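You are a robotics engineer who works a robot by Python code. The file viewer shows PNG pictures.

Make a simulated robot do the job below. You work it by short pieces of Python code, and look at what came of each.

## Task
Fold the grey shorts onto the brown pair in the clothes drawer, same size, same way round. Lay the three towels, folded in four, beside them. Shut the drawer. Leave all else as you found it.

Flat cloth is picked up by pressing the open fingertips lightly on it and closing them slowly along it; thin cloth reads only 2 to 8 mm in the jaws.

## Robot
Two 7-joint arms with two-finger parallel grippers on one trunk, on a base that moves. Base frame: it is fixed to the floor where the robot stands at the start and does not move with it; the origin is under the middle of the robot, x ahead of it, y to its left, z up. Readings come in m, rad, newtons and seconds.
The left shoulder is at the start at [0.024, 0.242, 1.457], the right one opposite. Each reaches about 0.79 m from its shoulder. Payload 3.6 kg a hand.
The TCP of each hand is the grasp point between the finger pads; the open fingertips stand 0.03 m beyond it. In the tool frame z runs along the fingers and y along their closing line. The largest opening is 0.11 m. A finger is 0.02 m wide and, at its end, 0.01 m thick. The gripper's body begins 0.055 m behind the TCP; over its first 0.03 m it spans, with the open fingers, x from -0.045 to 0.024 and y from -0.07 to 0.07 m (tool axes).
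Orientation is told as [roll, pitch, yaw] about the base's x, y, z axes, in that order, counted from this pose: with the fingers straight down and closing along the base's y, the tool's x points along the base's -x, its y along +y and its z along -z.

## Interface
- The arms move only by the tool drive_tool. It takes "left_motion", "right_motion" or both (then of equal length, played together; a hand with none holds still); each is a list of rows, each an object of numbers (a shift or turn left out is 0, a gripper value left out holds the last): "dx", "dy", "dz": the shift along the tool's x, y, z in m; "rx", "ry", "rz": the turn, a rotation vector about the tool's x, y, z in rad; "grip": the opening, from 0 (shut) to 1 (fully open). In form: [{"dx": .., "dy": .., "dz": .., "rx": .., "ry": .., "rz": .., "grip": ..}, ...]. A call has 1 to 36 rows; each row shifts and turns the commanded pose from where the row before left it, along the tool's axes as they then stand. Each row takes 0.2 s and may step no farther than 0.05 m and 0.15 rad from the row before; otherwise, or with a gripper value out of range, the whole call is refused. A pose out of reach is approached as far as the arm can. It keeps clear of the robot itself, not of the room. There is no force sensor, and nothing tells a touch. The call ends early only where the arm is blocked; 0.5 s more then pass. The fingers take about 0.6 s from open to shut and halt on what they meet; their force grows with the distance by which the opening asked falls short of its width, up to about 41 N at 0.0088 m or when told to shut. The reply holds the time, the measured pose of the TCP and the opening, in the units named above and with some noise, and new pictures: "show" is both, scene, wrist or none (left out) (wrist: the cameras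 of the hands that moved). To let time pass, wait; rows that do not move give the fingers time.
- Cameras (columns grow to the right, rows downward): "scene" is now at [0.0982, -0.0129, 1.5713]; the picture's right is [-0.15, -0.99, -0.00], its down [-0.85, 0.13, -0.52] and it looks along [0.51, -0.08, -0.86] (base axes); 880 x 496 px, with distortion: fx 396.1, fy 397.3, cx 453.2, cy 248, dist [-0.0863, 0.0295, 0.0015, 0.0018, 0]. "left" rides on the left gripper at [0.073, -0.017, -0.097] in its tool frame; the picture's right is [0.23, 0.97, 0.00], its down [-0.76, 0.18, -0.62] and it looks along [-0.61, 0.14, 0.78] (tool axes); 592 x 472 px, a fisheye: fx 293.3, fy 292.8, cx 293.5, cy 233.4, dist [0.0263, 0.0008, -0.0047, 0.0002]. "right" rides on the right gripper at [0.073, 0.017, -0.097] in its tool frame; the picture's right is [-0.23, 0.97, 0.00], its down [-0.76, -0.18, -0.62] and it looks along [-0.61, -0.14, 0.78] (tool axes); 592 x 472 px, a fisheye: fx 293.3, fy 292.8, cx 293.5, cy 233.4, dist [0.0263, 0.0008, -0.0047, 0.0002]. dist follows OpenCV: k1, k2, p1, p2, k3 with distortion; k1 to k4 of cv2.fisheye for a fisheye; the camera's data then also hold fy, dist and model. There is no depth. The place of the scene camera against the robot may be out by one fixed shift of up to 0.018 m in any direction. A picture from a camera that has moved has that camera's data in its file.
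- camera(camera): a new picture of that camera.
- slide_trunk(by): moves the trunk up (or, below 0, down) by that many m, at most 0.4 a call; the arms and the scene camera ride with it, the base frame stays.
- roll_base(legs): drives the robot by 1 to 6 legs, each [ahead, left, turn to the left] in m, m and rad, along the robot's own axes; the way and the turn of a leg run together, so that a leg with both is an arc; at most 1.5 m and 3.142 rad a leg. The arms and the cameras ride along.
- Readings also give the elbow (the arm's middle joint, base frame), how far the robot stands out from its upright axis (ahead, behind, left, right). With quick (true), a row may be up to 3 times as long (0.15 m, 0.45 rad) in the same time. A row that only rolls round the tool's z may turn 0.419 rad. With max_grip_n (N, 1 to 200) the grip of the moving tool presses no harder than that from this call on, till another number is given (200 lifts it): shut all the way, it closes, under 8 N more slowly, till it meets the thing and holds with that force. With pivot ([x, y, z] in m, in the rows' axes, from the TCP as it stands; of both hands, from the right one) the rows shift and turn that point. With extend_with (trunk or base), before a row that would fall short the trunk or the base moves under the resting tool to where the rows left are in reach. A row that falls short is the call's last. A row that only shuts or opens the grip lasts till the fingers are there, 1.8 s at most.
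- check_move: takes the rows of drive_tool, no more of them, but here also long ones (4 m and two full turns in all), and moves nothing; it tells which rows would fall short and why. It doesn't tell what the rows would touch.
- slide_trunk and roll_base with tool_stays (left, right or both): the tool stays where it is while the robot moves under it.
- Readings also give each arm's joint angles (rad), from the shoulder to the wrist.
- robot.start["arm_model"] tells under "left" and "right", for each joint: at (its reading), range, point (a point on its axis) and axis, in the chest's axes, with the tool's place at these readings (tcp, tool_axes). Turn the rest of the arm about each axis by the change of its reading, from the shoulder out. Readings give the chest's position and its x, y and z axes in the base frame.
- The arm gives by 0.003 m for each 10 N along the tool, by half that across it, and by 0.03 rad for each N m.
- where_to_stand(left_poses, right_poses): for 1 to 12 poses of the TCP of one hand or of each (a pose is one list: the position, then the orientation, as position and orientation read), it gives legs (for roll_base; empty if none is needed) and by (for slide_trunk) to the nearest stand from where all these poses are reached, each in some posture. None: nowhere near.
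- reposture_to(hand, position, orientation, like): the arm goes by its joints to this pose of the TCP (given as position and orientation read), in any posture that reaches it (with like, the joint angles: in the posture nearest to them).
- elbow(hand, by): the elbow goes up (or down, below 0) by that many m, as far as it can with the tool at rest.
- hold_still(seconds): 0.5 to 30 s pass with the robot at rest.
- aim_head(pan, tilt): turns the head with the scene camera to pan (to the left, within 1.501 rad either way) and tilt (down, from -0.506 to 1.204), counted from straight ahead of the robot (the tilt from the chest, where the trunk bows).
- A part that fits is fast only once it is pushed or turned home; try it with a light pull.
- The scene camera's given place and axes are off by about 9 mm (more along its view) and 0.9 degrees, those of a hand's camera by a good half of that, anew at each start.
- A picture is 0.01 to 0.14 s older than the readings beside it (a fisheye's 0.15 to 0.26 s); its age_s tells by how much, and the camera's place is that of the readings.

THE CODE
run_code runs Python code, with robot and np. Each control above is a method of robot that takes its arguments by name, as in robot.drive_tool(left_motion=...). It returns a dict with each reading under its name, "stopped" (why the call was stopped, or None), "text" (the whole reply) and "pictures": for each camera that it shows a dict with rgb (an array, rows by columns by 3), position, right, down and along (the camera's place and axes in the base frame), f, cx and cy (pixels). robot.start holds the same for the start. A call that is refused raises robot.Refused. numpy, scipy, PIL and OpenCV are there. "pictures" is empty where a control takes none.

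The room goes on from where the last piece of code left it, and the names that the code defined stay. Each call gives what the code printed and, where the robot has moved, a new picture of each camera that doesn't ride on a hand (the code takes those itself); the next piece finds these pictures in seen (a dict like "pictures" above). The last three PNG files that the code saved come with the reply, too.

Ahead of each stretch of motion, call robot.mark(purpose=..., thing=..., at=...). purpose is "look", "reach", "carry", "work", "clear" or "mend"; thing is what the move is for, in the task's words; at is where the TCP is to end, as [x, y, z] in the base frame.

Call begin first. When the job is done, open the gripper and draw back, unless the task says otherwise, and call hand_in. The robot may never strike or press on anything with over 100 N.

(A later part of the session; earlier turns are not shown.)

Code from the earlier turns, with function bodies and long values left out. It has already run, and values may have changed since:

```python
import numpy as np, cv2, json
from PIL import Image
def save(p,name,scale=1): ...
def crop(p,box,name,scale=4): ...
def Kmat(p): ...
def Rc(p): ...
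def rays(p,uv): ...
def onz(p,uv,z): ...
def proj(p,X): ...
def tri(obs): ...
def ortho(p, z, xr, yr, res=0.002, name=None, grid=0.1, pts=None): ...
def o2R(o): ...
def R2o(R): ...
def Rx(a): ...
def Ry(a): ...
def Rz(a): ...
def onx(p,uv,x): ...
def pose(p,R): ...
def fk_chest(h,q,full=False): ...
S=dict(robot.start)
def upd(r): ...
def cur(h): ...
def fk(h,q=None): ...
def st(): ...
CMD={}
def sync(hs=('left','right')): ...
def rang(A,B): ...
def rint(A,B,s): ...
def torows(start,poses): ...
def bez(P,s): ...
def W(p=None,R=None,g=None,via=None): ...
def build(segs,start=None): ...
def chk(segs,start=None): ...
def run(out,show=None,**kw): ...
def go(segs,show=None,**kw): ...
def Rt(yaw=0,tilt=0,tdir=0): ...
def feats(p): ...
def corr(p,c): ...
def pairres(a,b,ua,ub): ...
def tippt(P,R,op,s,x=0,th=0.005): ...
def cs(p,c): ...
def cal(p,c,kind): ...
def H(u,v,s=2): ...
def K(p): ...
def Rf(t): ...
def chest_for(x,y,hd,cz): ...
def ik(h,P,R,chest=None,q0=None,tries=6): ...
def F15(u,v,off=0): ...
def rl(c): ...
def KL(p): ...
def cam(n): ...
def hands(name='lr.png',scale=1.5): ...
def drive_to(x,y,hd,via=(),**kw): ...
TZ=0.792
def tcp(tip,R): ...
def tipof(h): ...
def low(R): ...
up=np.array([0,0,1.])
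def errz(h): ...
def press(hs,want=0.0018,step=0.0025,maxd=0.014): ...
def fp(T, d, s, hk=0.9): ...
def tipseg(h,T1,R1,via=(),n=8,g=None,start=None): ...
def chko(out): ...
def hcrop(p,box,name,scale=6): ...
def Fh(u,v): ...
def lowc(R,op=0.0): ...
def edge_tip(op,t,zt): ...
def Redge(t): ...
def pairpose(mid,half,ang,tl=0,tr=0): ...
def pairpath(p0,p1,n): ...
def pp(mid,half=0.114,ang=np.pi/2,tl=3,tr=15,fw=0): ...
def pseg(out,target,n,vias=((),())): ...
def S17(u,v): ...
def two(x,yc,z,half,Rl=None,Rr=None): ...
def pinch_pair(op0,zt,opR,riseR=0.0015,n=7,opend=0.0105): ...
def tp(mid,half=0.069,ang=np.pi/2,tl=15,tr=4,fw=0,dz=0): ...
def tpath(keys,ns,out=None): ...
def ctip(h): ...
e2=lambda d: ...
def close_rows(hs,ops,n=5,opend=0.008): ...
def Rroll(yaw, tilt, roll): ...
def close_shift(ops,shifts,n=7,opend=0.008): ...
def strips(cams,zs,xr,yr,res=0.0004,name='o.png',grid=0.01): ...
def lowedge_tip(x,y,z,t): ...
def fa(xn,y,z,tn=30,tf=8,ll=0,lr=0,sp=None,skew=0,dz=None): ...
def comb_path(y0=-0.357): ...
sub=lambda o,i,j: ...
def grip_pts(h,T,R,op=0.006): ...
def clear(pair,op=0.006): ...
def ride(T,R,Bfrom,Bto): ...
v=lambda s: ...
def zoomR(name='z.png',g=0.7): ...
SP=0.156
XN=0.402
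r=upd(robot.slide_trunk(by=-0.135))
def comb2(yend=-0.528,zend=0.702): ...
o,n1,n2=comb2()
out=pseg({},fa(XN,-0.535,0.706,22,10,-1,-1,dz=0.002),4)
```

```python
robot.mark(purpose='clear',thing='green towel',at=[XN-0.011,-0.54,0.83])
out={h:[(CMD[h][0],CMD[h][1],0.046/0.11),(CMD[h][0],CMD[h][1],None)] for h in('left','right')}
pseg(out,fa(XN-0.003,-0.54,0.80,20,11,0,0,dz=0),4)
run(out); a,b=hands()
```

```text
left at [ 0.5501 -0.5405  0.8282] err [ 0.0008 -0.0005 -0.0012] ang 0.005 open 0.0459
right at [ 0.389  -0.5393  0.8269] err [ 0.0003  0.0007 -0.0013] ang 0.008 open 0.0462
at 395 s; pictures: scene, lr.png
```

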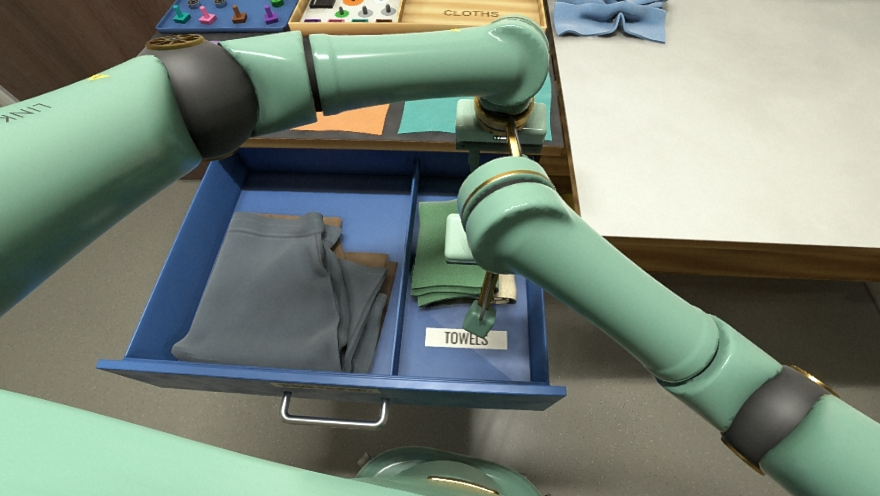

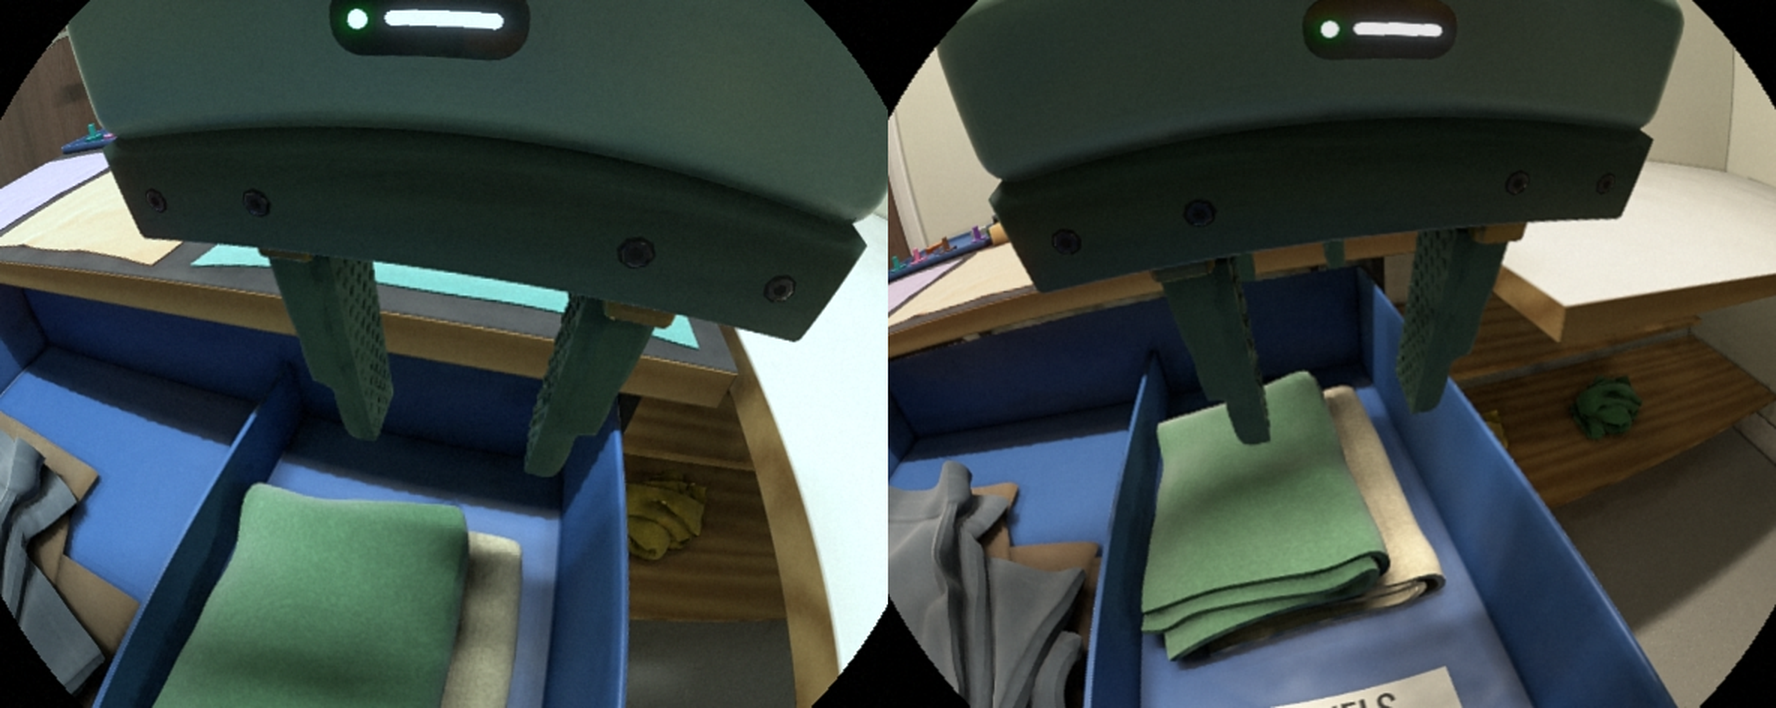

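```python
BT=(0.265,-0.885,-0.06); B0=S['robot x, y, heading']
R33=Rt(0,np.radians(33),0)
tl=ride([0.895,-0.685,0.895],R33,BT,B0); tr=ride([0.895,-0.868,0.895],R33,BT,B0); print(tl[0],tr[0])
robot.mark(purpose='reach',thing='blue towel, near corners',at=[0.88,-0.78,0.92])
out=pseg({},(tl,tr),9,([np.array([0.55,-0.50,0.90]),np.array([0.58,-0.36,0.91])],[np.array([0.39,-0.56,0.90]),np.array([0.50,-0.54,0.91])]))
if chko(out):
    run(out)
    drive_to(*BT,via=[(-0.015,-0.83,-0.09)])
    upd(robot.aim_head(pan=0.15,tilt=0.75)); sync()
    a,b=hands(); p=cam('scene'); st()
    strips([a,b],[0.80],(0.86,1.02),(-0.93,-0.62),res=0.0004,grid=0.02)
```

```text
[ 0.6285 -0.3451  0.895 ] [ 0.6142 -0.5275  0.895 ]
chk n=9: every row is in reach
left at [ 0.6126 -0.3438  0.9187] err [ 0.0004  0.     -0.0015] ang 0.002 open 0.0459
right at [ 0.5979 -0.5258  0.9197] err [-0.      0.0005 -0.0005] ang 0.004 open 0.0462
[] base [0.2557, -0.8867, -0.065]
left [ 0.8753 -0.6928  0.9182] [ 0.002 -0.576 -0.007] open 0.0459 q [ 1.4   0.79 -1.4   1.74  1.25 -1.48  1.51] elb [ 0.59 -0.47  1.09]
right [ 0.8745 -0.8751  0.9185] [ 0.002 -0.578 -0.009] open 0.0462 q [ 1.18 -0.1  -1.01  1.21  0.91 -1.82  1.5 ] elb [ 0.59 -1.1   1.02]
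t 404.7 base [0.2556, -0.8866, -0.065] chest [0.3167, -0.8918, 1.1708] [0.9847, -0.0618, -0.1626] out [0.64, 0.32, 0.51, 0.3] trunk [-0.284, 0.479]
at 405 s; pictures: scene, lr.png, o.png
```

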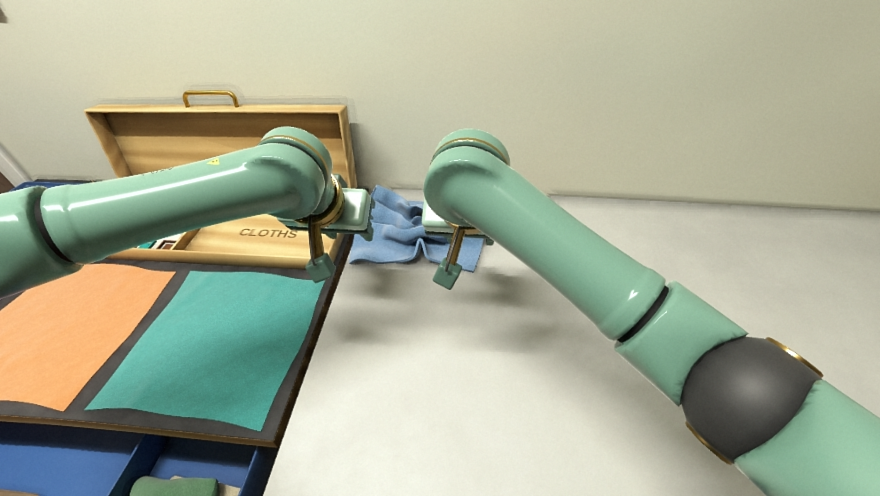

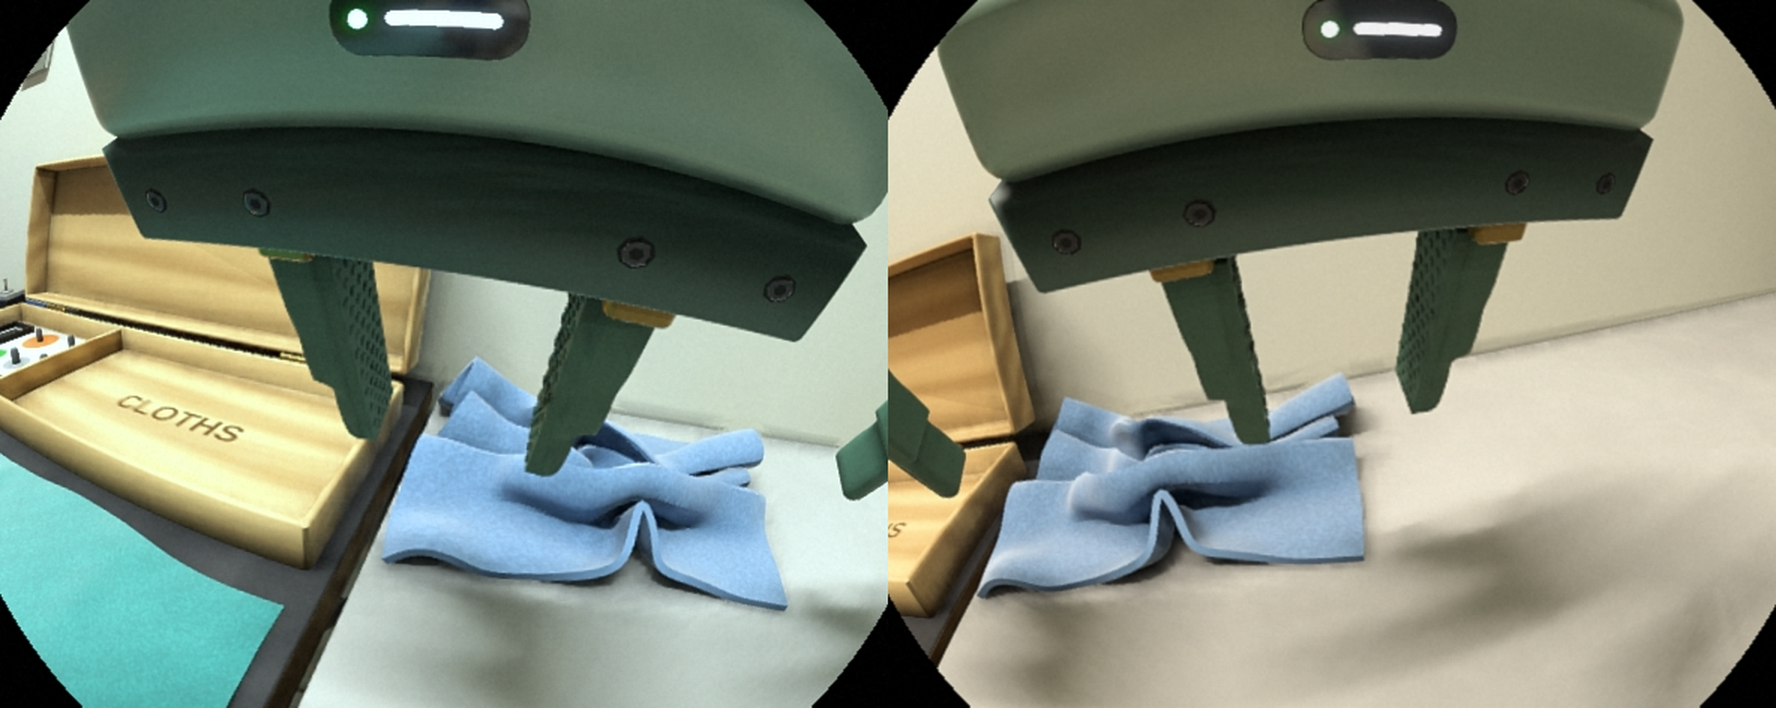

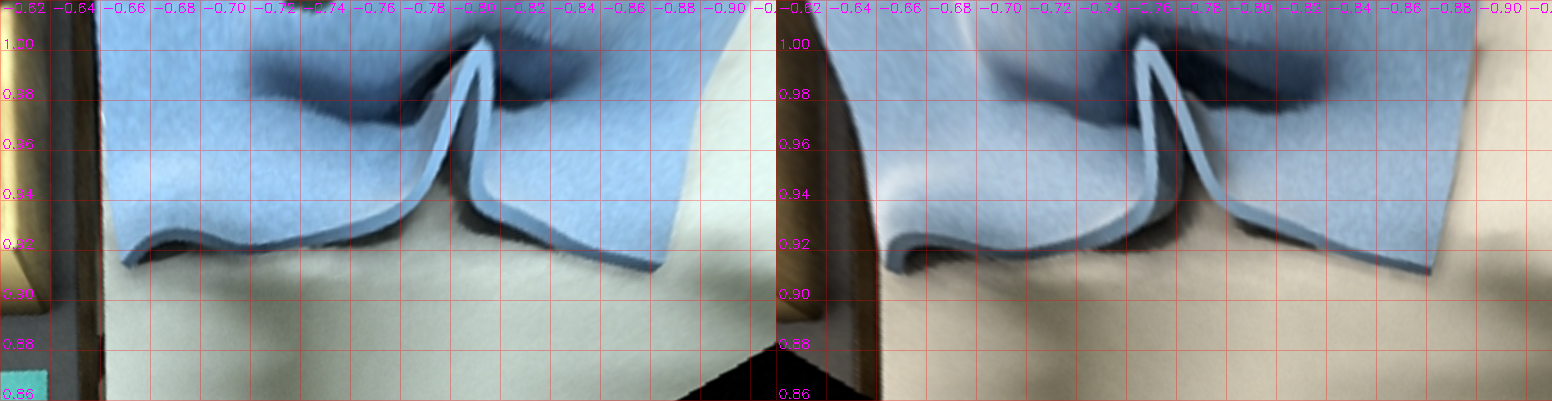

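```python
robot.mark(purpose='reach',thing='blue towel, near corners',at=[0.91,-0.79,0.832])
y12=np.radians(-11); RR=Rt(y12,np.radians(33),y12); RL=R33
TR=lowedge_tip(0.9215,-0.8545,0.8015,33)+[0,-0.0015,0]
out=dict(right=tipseg('right',TR+up*0.005,RR,via=[TR+up*0.05],n=4),left=tipseg('left',np.array([0.925,-0.688,0.845]),RL,n=4))
out['right']+=tipseg('right',TR,RR,n=1,start=out['right'][-1][:2]); out['left']+=[out['left'][-1]]
if chko(out):
    run(out); press(['right'],want=0.0014)
    TR2=ctip('right')+[-0.010,-0.042,0]
    run(dict(right=tipseg('right',TR2,R33,n=5)))
    a,b=hands()
    strips([a,b],[0.80],(0.87,0.99),(-0.96,-0.62),res=0.0004,grid=0.02)
```

```text
chk n=5: every row is in reach
right at [ 0.9123 -0.8532  0.8326] err [-0.0015 -0.0003  0.0005] ang 0.005 open 0.0462
left at [ 0.9084 -0.6884  0.8707] err [-0.0003 -0.0004  0.0005] ang 0.003 open 0.0459
right at [ 0.9123 -0.8531  0.8315] err [-0.0015 -0.0002  0.0011] ang 0.007 open 0.0462
right at [ 0.9121 -0.8532  0.8314] err [-0.0017 -0.0003  0.0021] ang 0.007 open 0.0462
contact {'right': (np.float64(0.0021), np.float64(0.8008))}
right at [ 0.9038 -0.8965  0.8311] err [0.0003 0.0015 0.0018] ang 0.008 open 0.0462
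at 409 s; pictures: scene, lr.png, o.png
```

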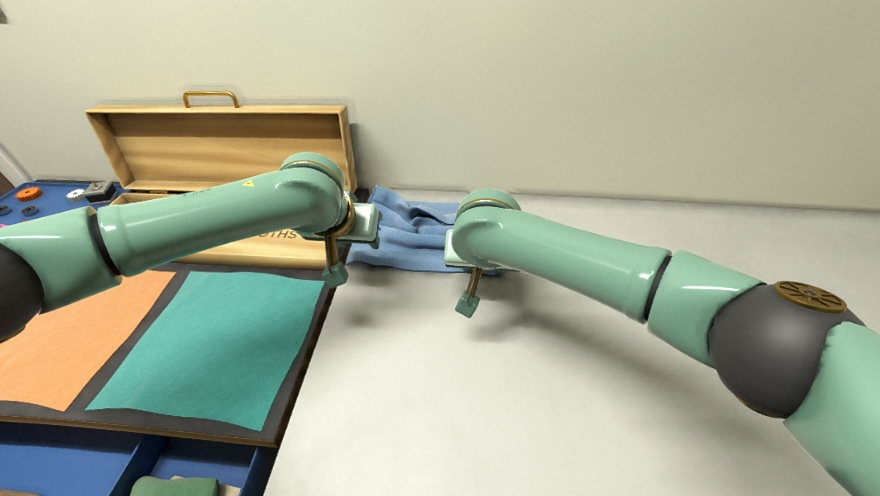

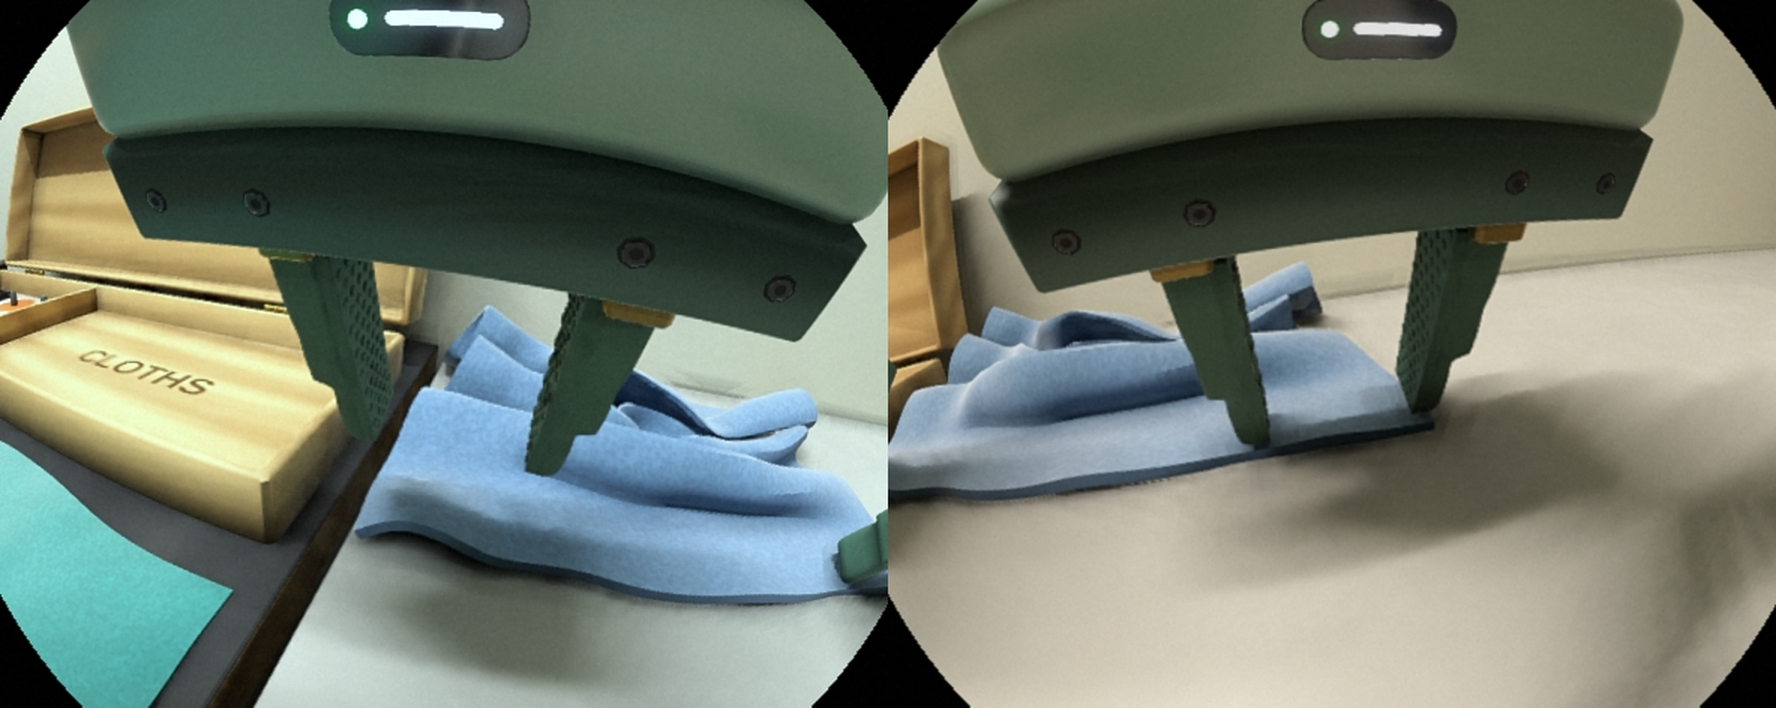

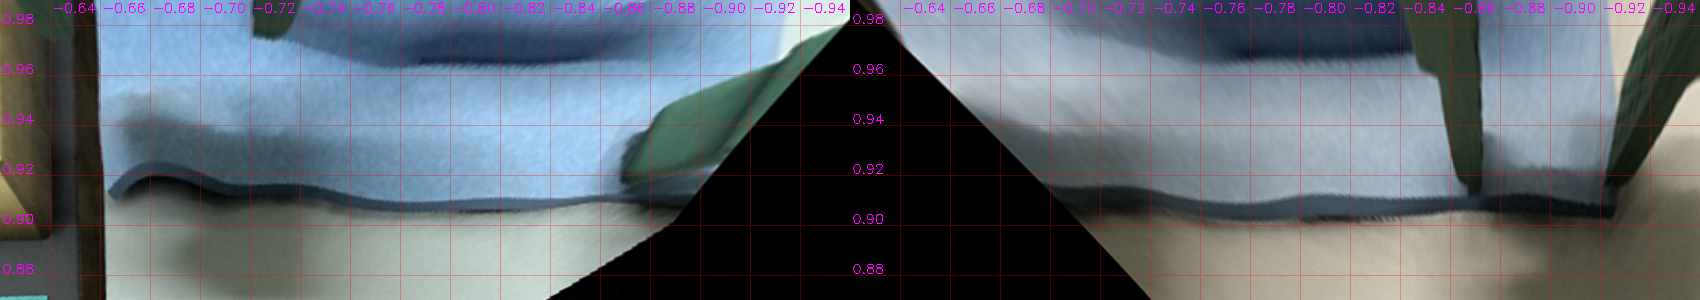

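```python
TL=lowedge_tip(0.917,-0.697,0.8042,33)
run(dict(left=tipseg('left',TL,RL,via=[TL+up*0.02],n=4)))
press(['left'],want=0.0018)
a,b=hands()
```

```text
left at [ 0.9089 -0.6987  0.8371] err [-0.0001 -0.0017  0.0023] ang 0.004 open 0.0459
contact {'left': (np.float64(0.0023), np.float64(0.8065))}
at 410 s; pictures: scene, lr.png
```

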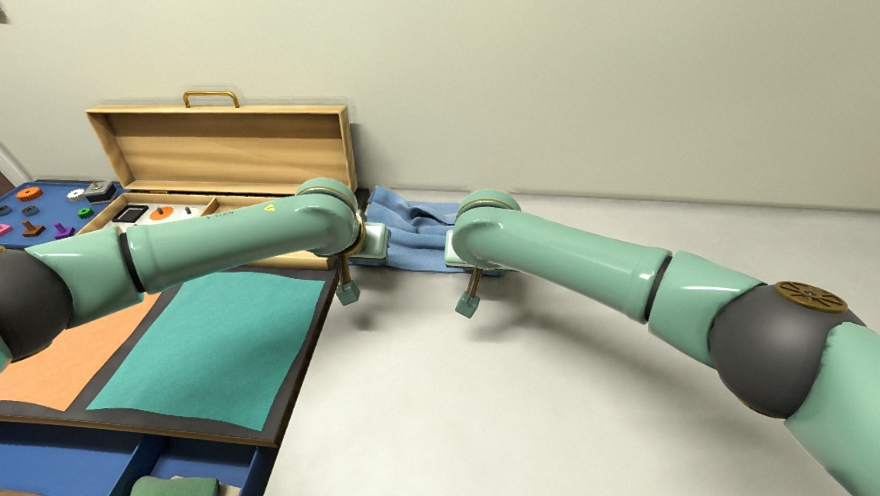

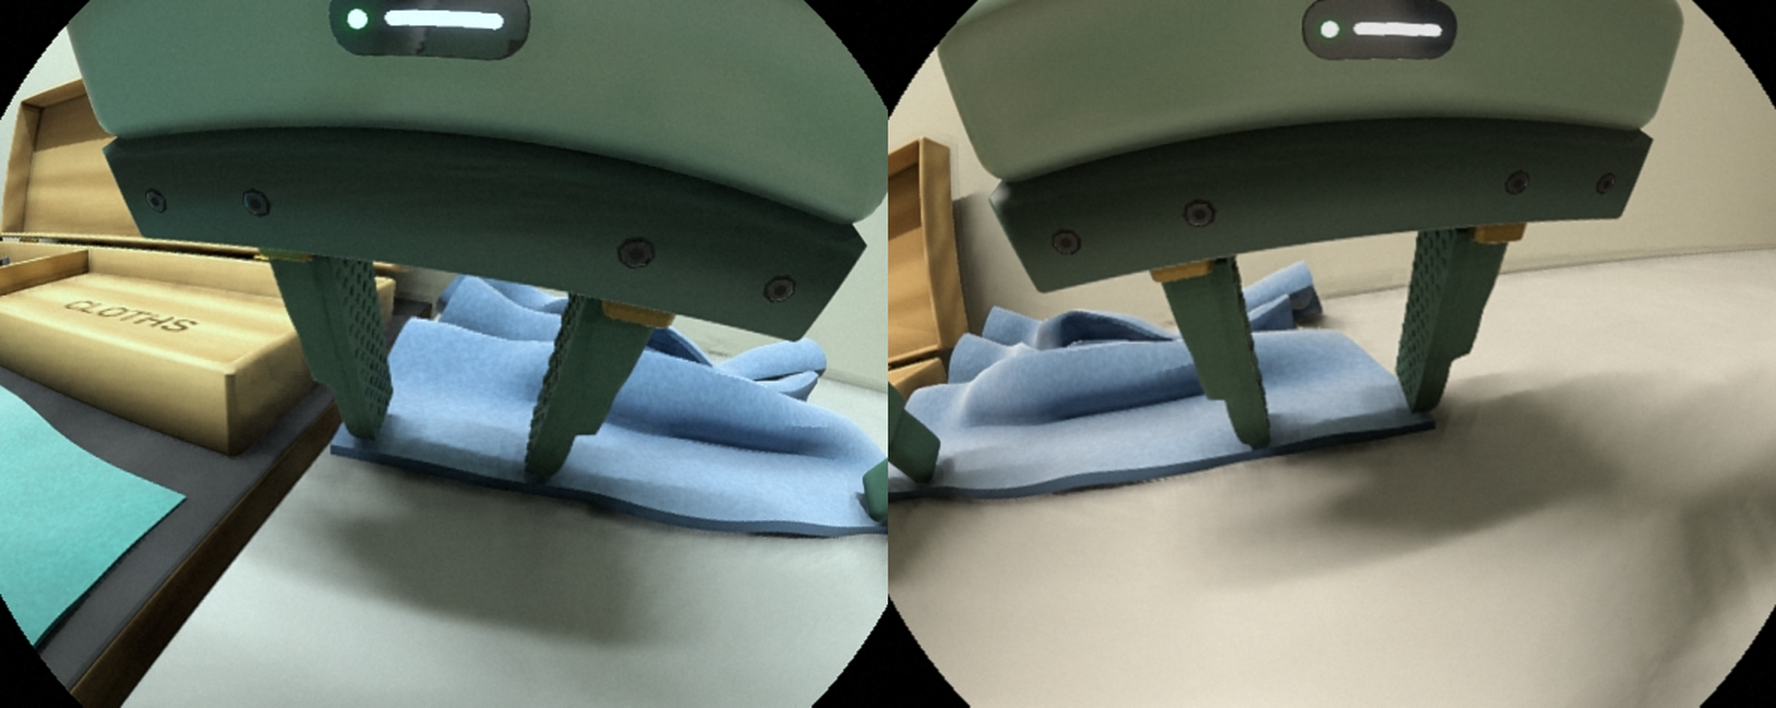

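```python
robot.mark(purpose='work',thing='blue towel, pinch the corners',at=[0.906,-0.797,0.834])
out=close_shift(dict(left=0.046,right=0.046),dict(left=[0,-0.017,0],right=[0,0.017,0]))
if chko(out):
    run(out); a,b=hands()
```

```text
chk n=8: every row is in reach
left at [ 0.9083 -0.7154  0.8369] err [-0.0007 -0.0014  0.0021] ang 0.004 open 0.0041
right at [ 0.9035 -0.8808  0.8314] err [-0.      0.0002  0.0021] ang 0.006 open 0.0041
at 412 s; pictures: scene, lr.png
```

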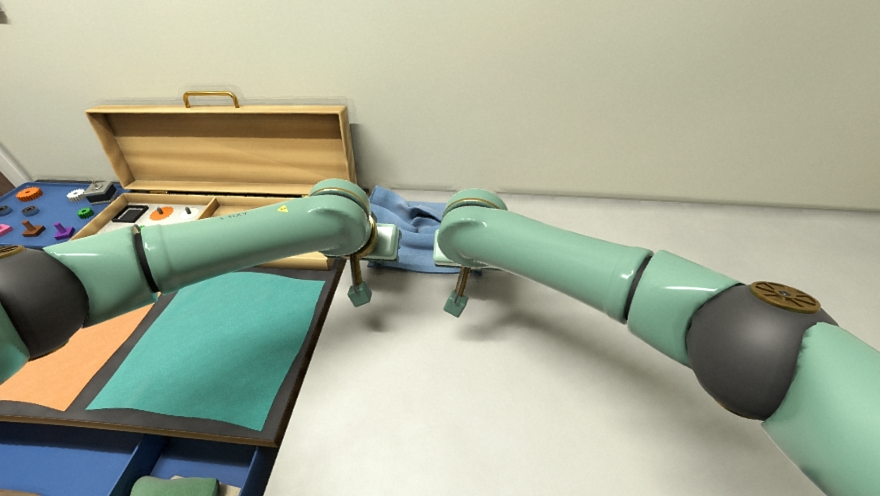

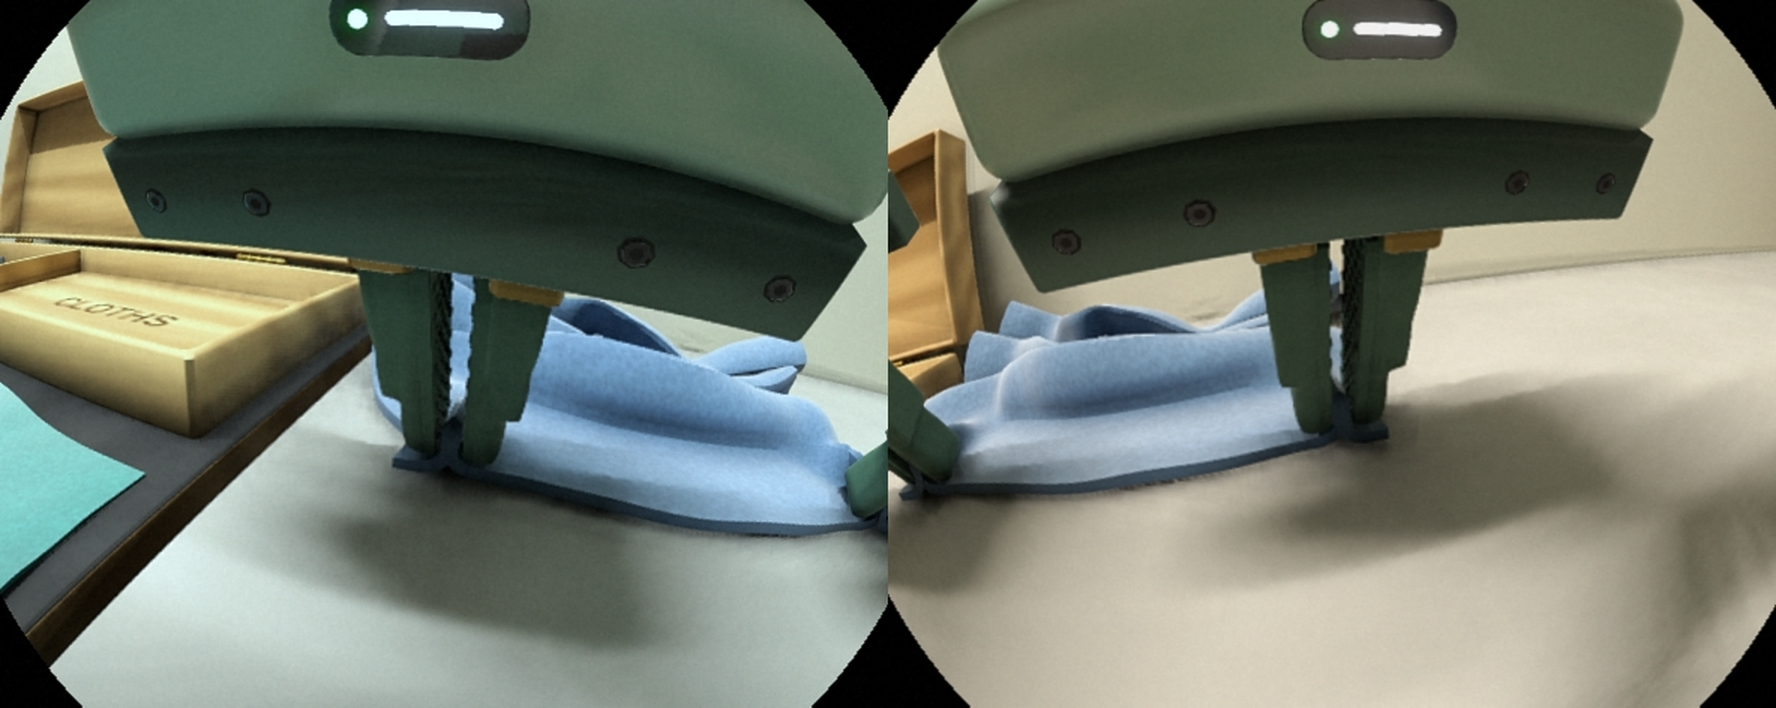

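```python
YC=-0.905; HF=0.083
robot.mark(purpose='work',thing='blue towel, first fold',at=[0.59,YC,1.195])
R20=Rt(0,np.radians(18),0); RT=Rt(0,np.radians(8),0)
out=pseg({},two(0.72,-0.875,1.0,HF,R20,R20),9,([np.array([0.89,-0.80+HF,0.90])],[np.array([0.89,-0.80-HF,0.90])]))
if chko(out):
    run(out)
    r=upd(robot.slide_trunk(by=0.135)); print([l for l in r['text'].split('\n') if any(w in l for w in('reach','block','short','backed'))]); sync()
    print(tipof('left'),tipof('right'),S['left_opening'],S['right_opening'])
    for X in (0.59,0.605,0.62):
        out=pseg({},two(X,YC,1.17,HF),5,([np.array([0.68,YC+HF+0.02,1.17])],[np.array([0.68,YC-HF+0.02,1.17])]))
        if chko(out):
            run(out); robot.hold_still(seconds=0.5); a,b=hands(); p=cam('scene'); save(p,'s.png',1.5); break
```

```text
chk n=9: every row is in reach
left at [ 0.7102 -0.792   1.0292] err [-0.0005  0.      0.0007] ang 0.002 open 0.0041
right at [ 0.7104 -0.9583  1.0284] err [-0.0003 -0.0003 -0.0001] ang 0.007 open 0.0041
[]
[ 0.7201 -0.7926  1.1352] [ 0.7205 -0.958   1.1341] 0.0041 0.0041
chk n=5: every row is in reach
left at [ 0.5853 -0.8213  1.2001] err [-0.0005  0.0007  0.0004] ang 0.008 open 0.0041
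right at [ 0.5847 -0.9881  1.2007] err [-0.0011 -0.0001  0.001 ] ang 0.004 open 0.0041
at 420 s; pictures: scene, lr.png, s.png
```

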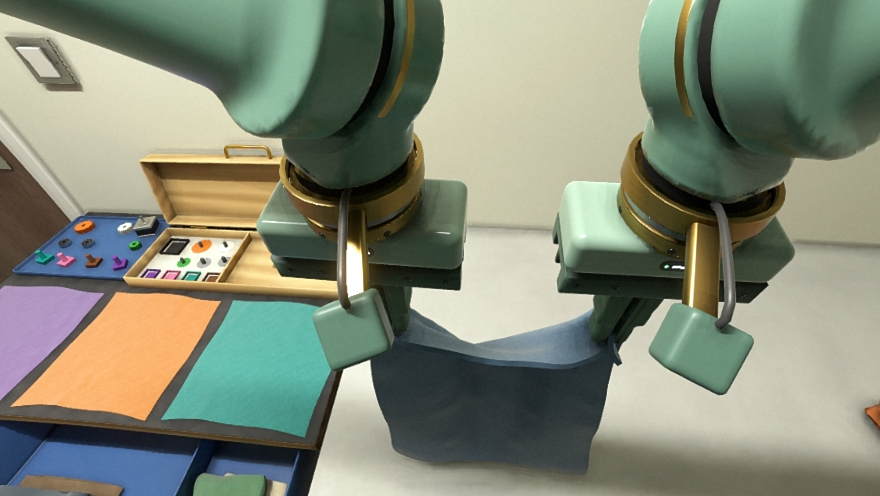

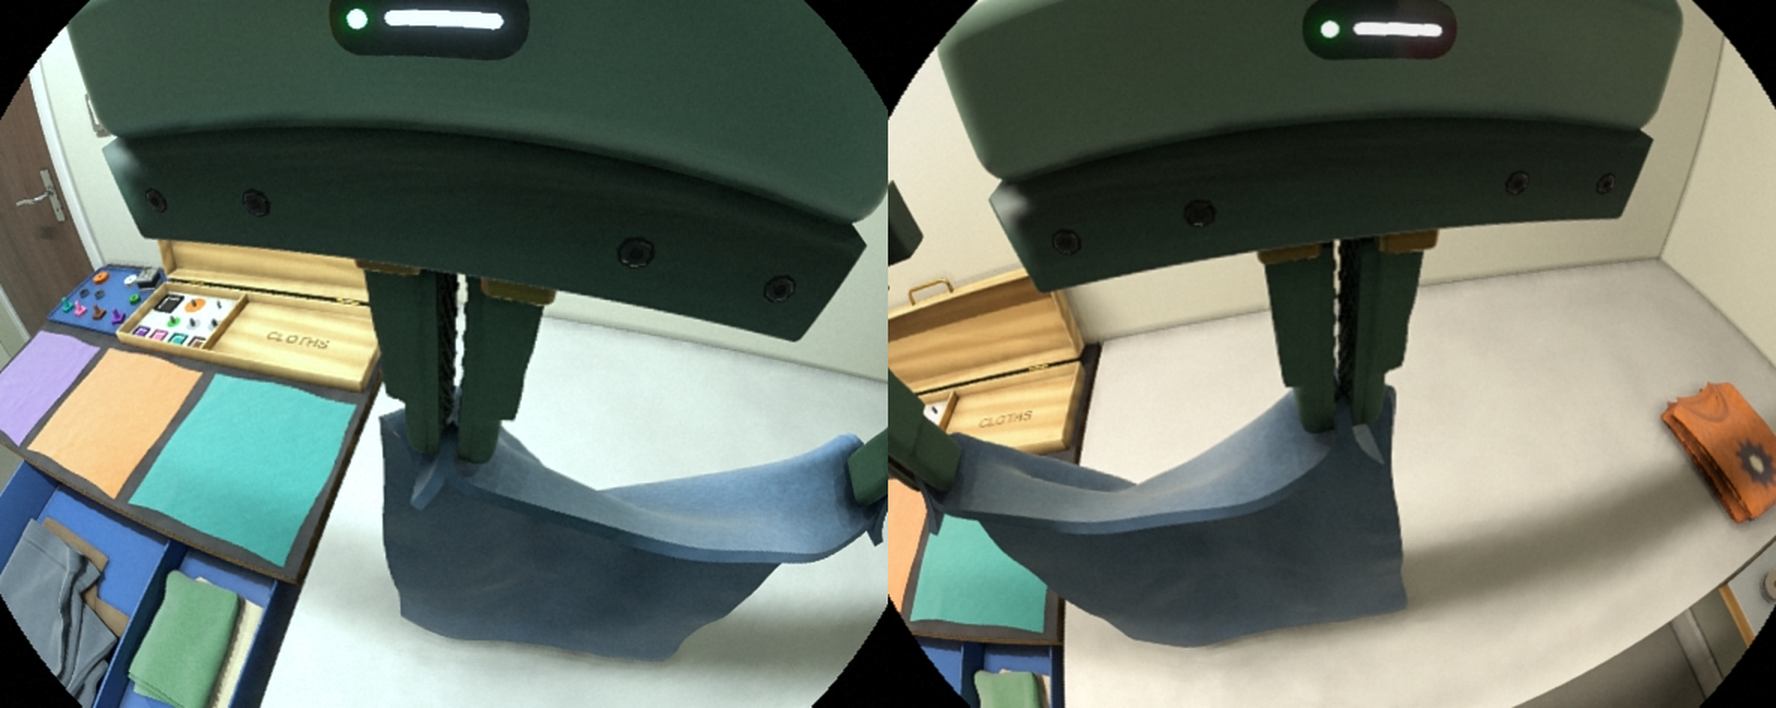

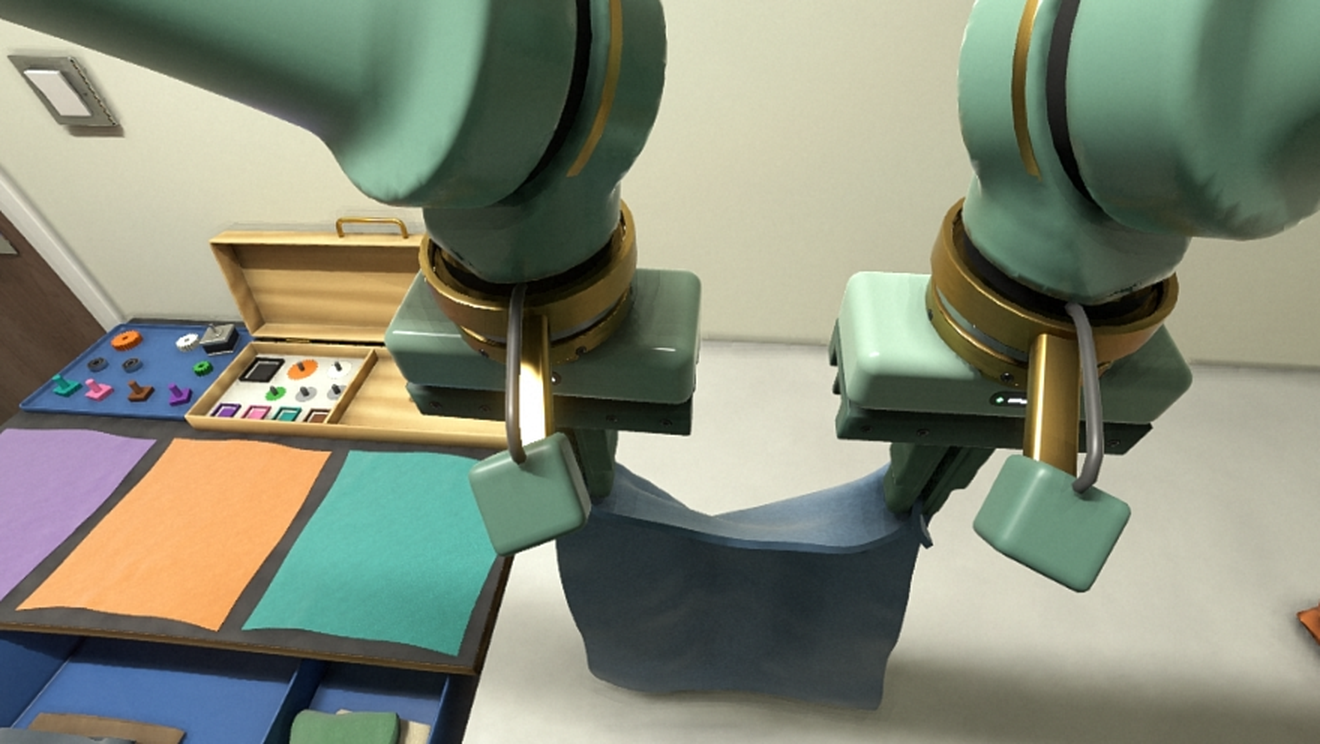

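```python
c1=tri([(p,(588/1.5,670/1.5)),(a,F15(402,615))]); c2=tri([(p,(880/1.5,708/1.5)),(a,F15(668,660)),(b,F15(1406,606,888))]); print(c1,c2)
zb=c2[0][2]; print('hang',1.17-zb)
HF=0.086
if 0.81<zb<0.875:
    robot.mark(purpose='work',thing='blue towel, first fold',at=[0.81,YC,0.96])
    R16=Rt(0,np.radians(16),0)
    out=pseg({},two(0.583,YC,zb_t:=1.17-(zb-0.803),HF),2)
    pseg(out,two(0.825,YC,0.93,HF,R16,R16),12,([np.array([0.68,YC+HF,1.03])],[np.array([0.68,YC-HF,1.03])]))
    if chko(out):
        run(out); a,b=hands(); p=cam('scene')
        ortho(p,TZ+0.003,(0.52,0.86),(-1.11,-0.71),0.0005,'o.png',0.05)
```

```text
(array([ 0.5885, -0.7901,  0.8802]), [array([-0.3,  0.1]), array([-0.3,  0.1])]) (array([ 0.5877, -1.0508,  0.8482]), [array([-0.6,  0.8]), array([-0.7,  1.3]), array([-0.2, -0.6])])
hang 0.32175206933706235
chk n=14: every row is in reach
left at [ 0.8163 -0.8187  0.9594] err [-0.0004  0.0003  0.0006] ang 0.005 open 0.0041
right at [ 0.8152 -0.9926  0.9598] err [-0.0015 -0.0016  0.001 ] ang 0.006 open 0.0041
at 424 s; pictures: scene, lr.png, o.png
```

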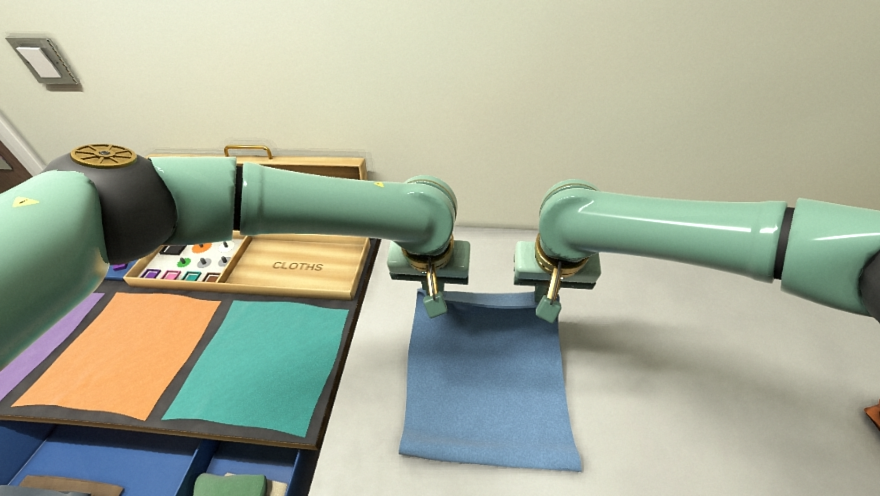

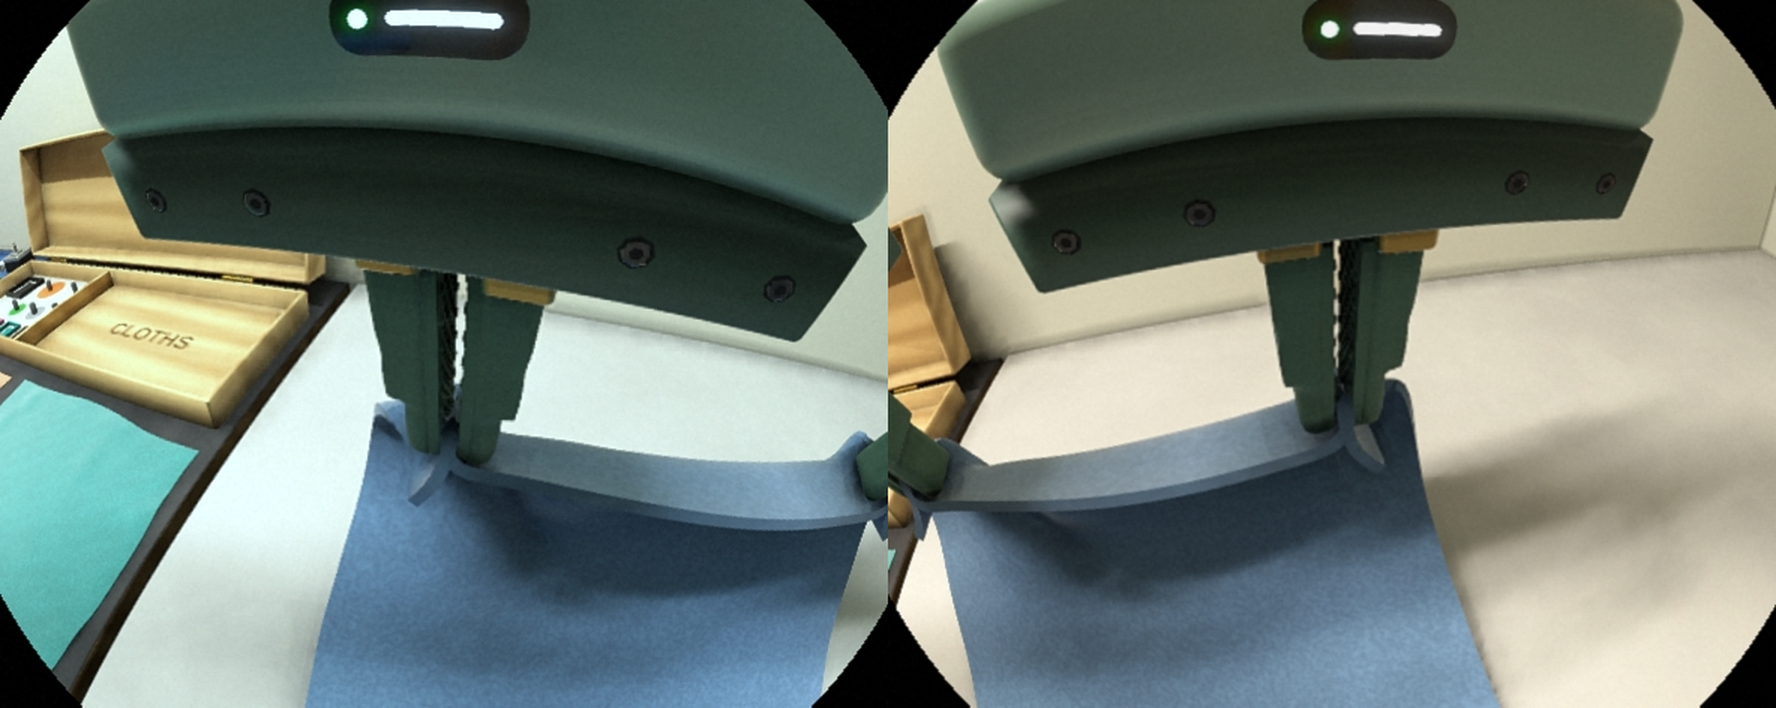

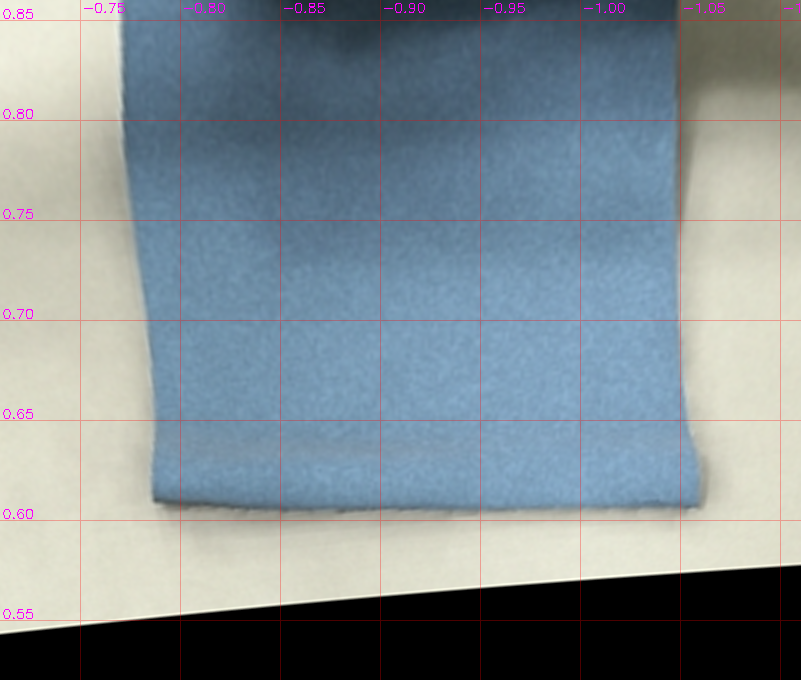

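```python
im=np.mean([cam('scene')['rgb'].astype(float) for _ in range(4)],0)
c=np.clip(255*(im[415:490,385:600]/230)**0.8,0,255).astype(np.uint8); Image.fromarray(c).resize((1720,600),Image.BICUBIC).save('z.png')
```

```text
at 424 s; pictures: z.png
```

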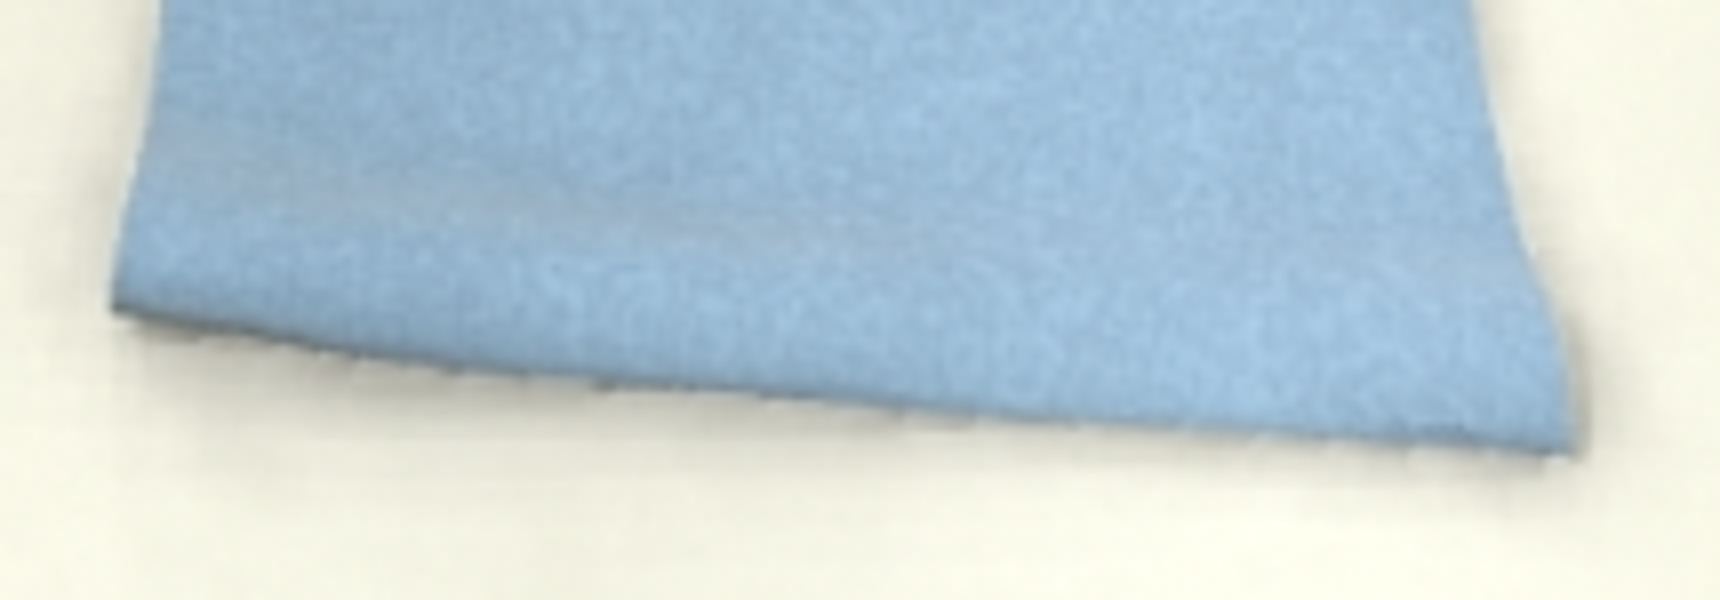

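```python
robot.mark(purpose='mend',thing='blue towel, curled hem',at=[0.865,YC,0.955])
R28=Rt(0,np.radians(26),0)
out=pseg({},two(0.88,YC,0.928,HF,R28,R28),4)
if chko(out):
    run(out); p=cam('scene')
    ortho(p,TZ+0.003,(0.55,0.89),(-1.11,-0.71),0.0005,'o.png',0.05)
```

```text
chk n=4: every row is in reach
left at [ 0.8673 -0.819   0.9561] err [0.0005 0.     0.0011] ang 0.003 open 0.0041
right at [ 0.8654 -0.9928  0.9558] err [-0.0014 -0.0018  0.0008] ang 0.005 open 0.0041
at 425 s; pictures: scene, o.png
```

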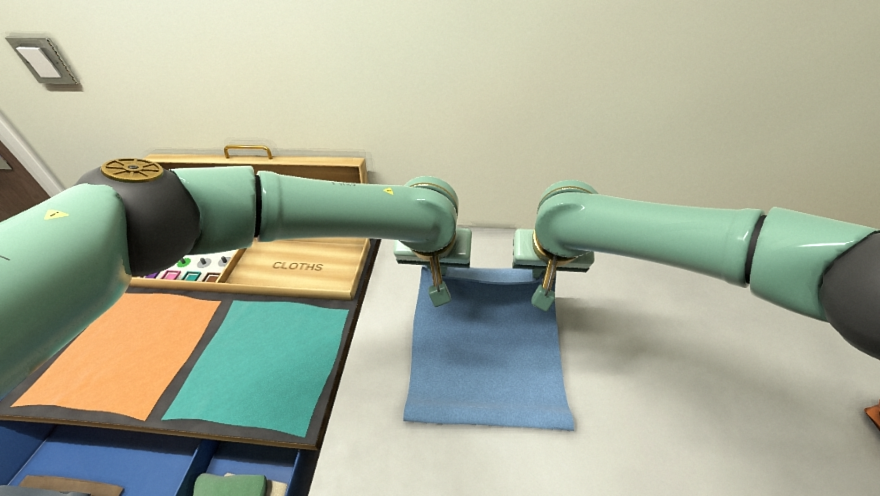

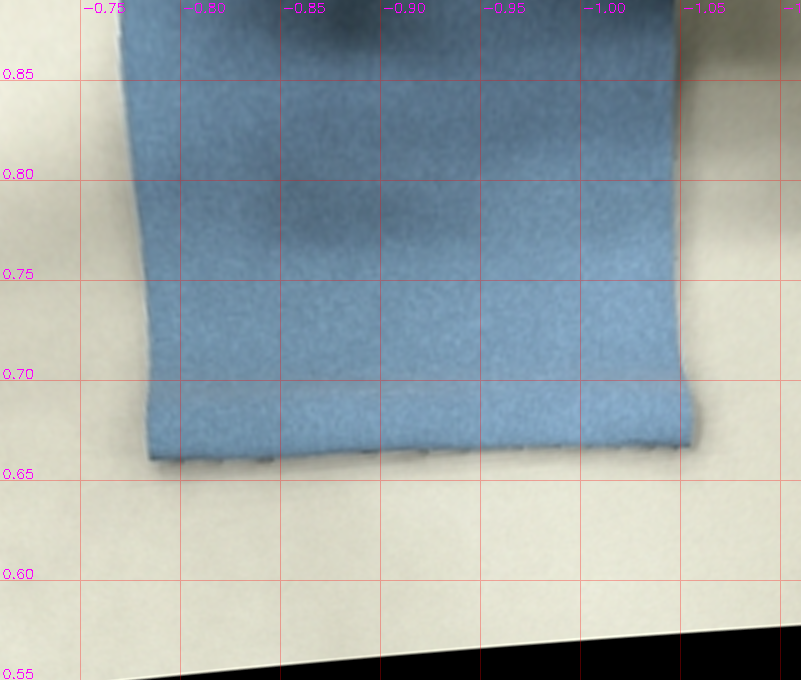

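```python
robot.mark(purpose='mend',thing='blue towel, turn the hem out over the table edge',at=[0.405,YC,1.19])
out=pseg({},two(0.595,YC,1.165,HF),10,([np.array([0.70,YC+HF,1.12])],[np.array([0.70,YC-HF,1.12])]))
if chko(out):
    run(out)
    bx,by,bh=S['robot x, y, heading']
    drive_to(bx-0.19,by,bh)
    upd(robot.aim_head(pan=0.05,tilt=0.95)); sync()
    print(tipof('left'),tipof('right'))
    a,b=hands(); p=cam('scene')
```

```text
chk n=10: every row is in reach
Traceback (most recent call last):
  File "code152", line 4, in <module>
    run(out)
    ~~~^^^^^
  File "code9", line 53, in run
    r=upd(robot.drive_tool(**args,**kw))
          ~~~~~~~~~~~~~~~~^^^^^^^^^^^^^
Refused: row 1 steps farther than a row can; nothing moved
at 425 s; pictures: scene
```

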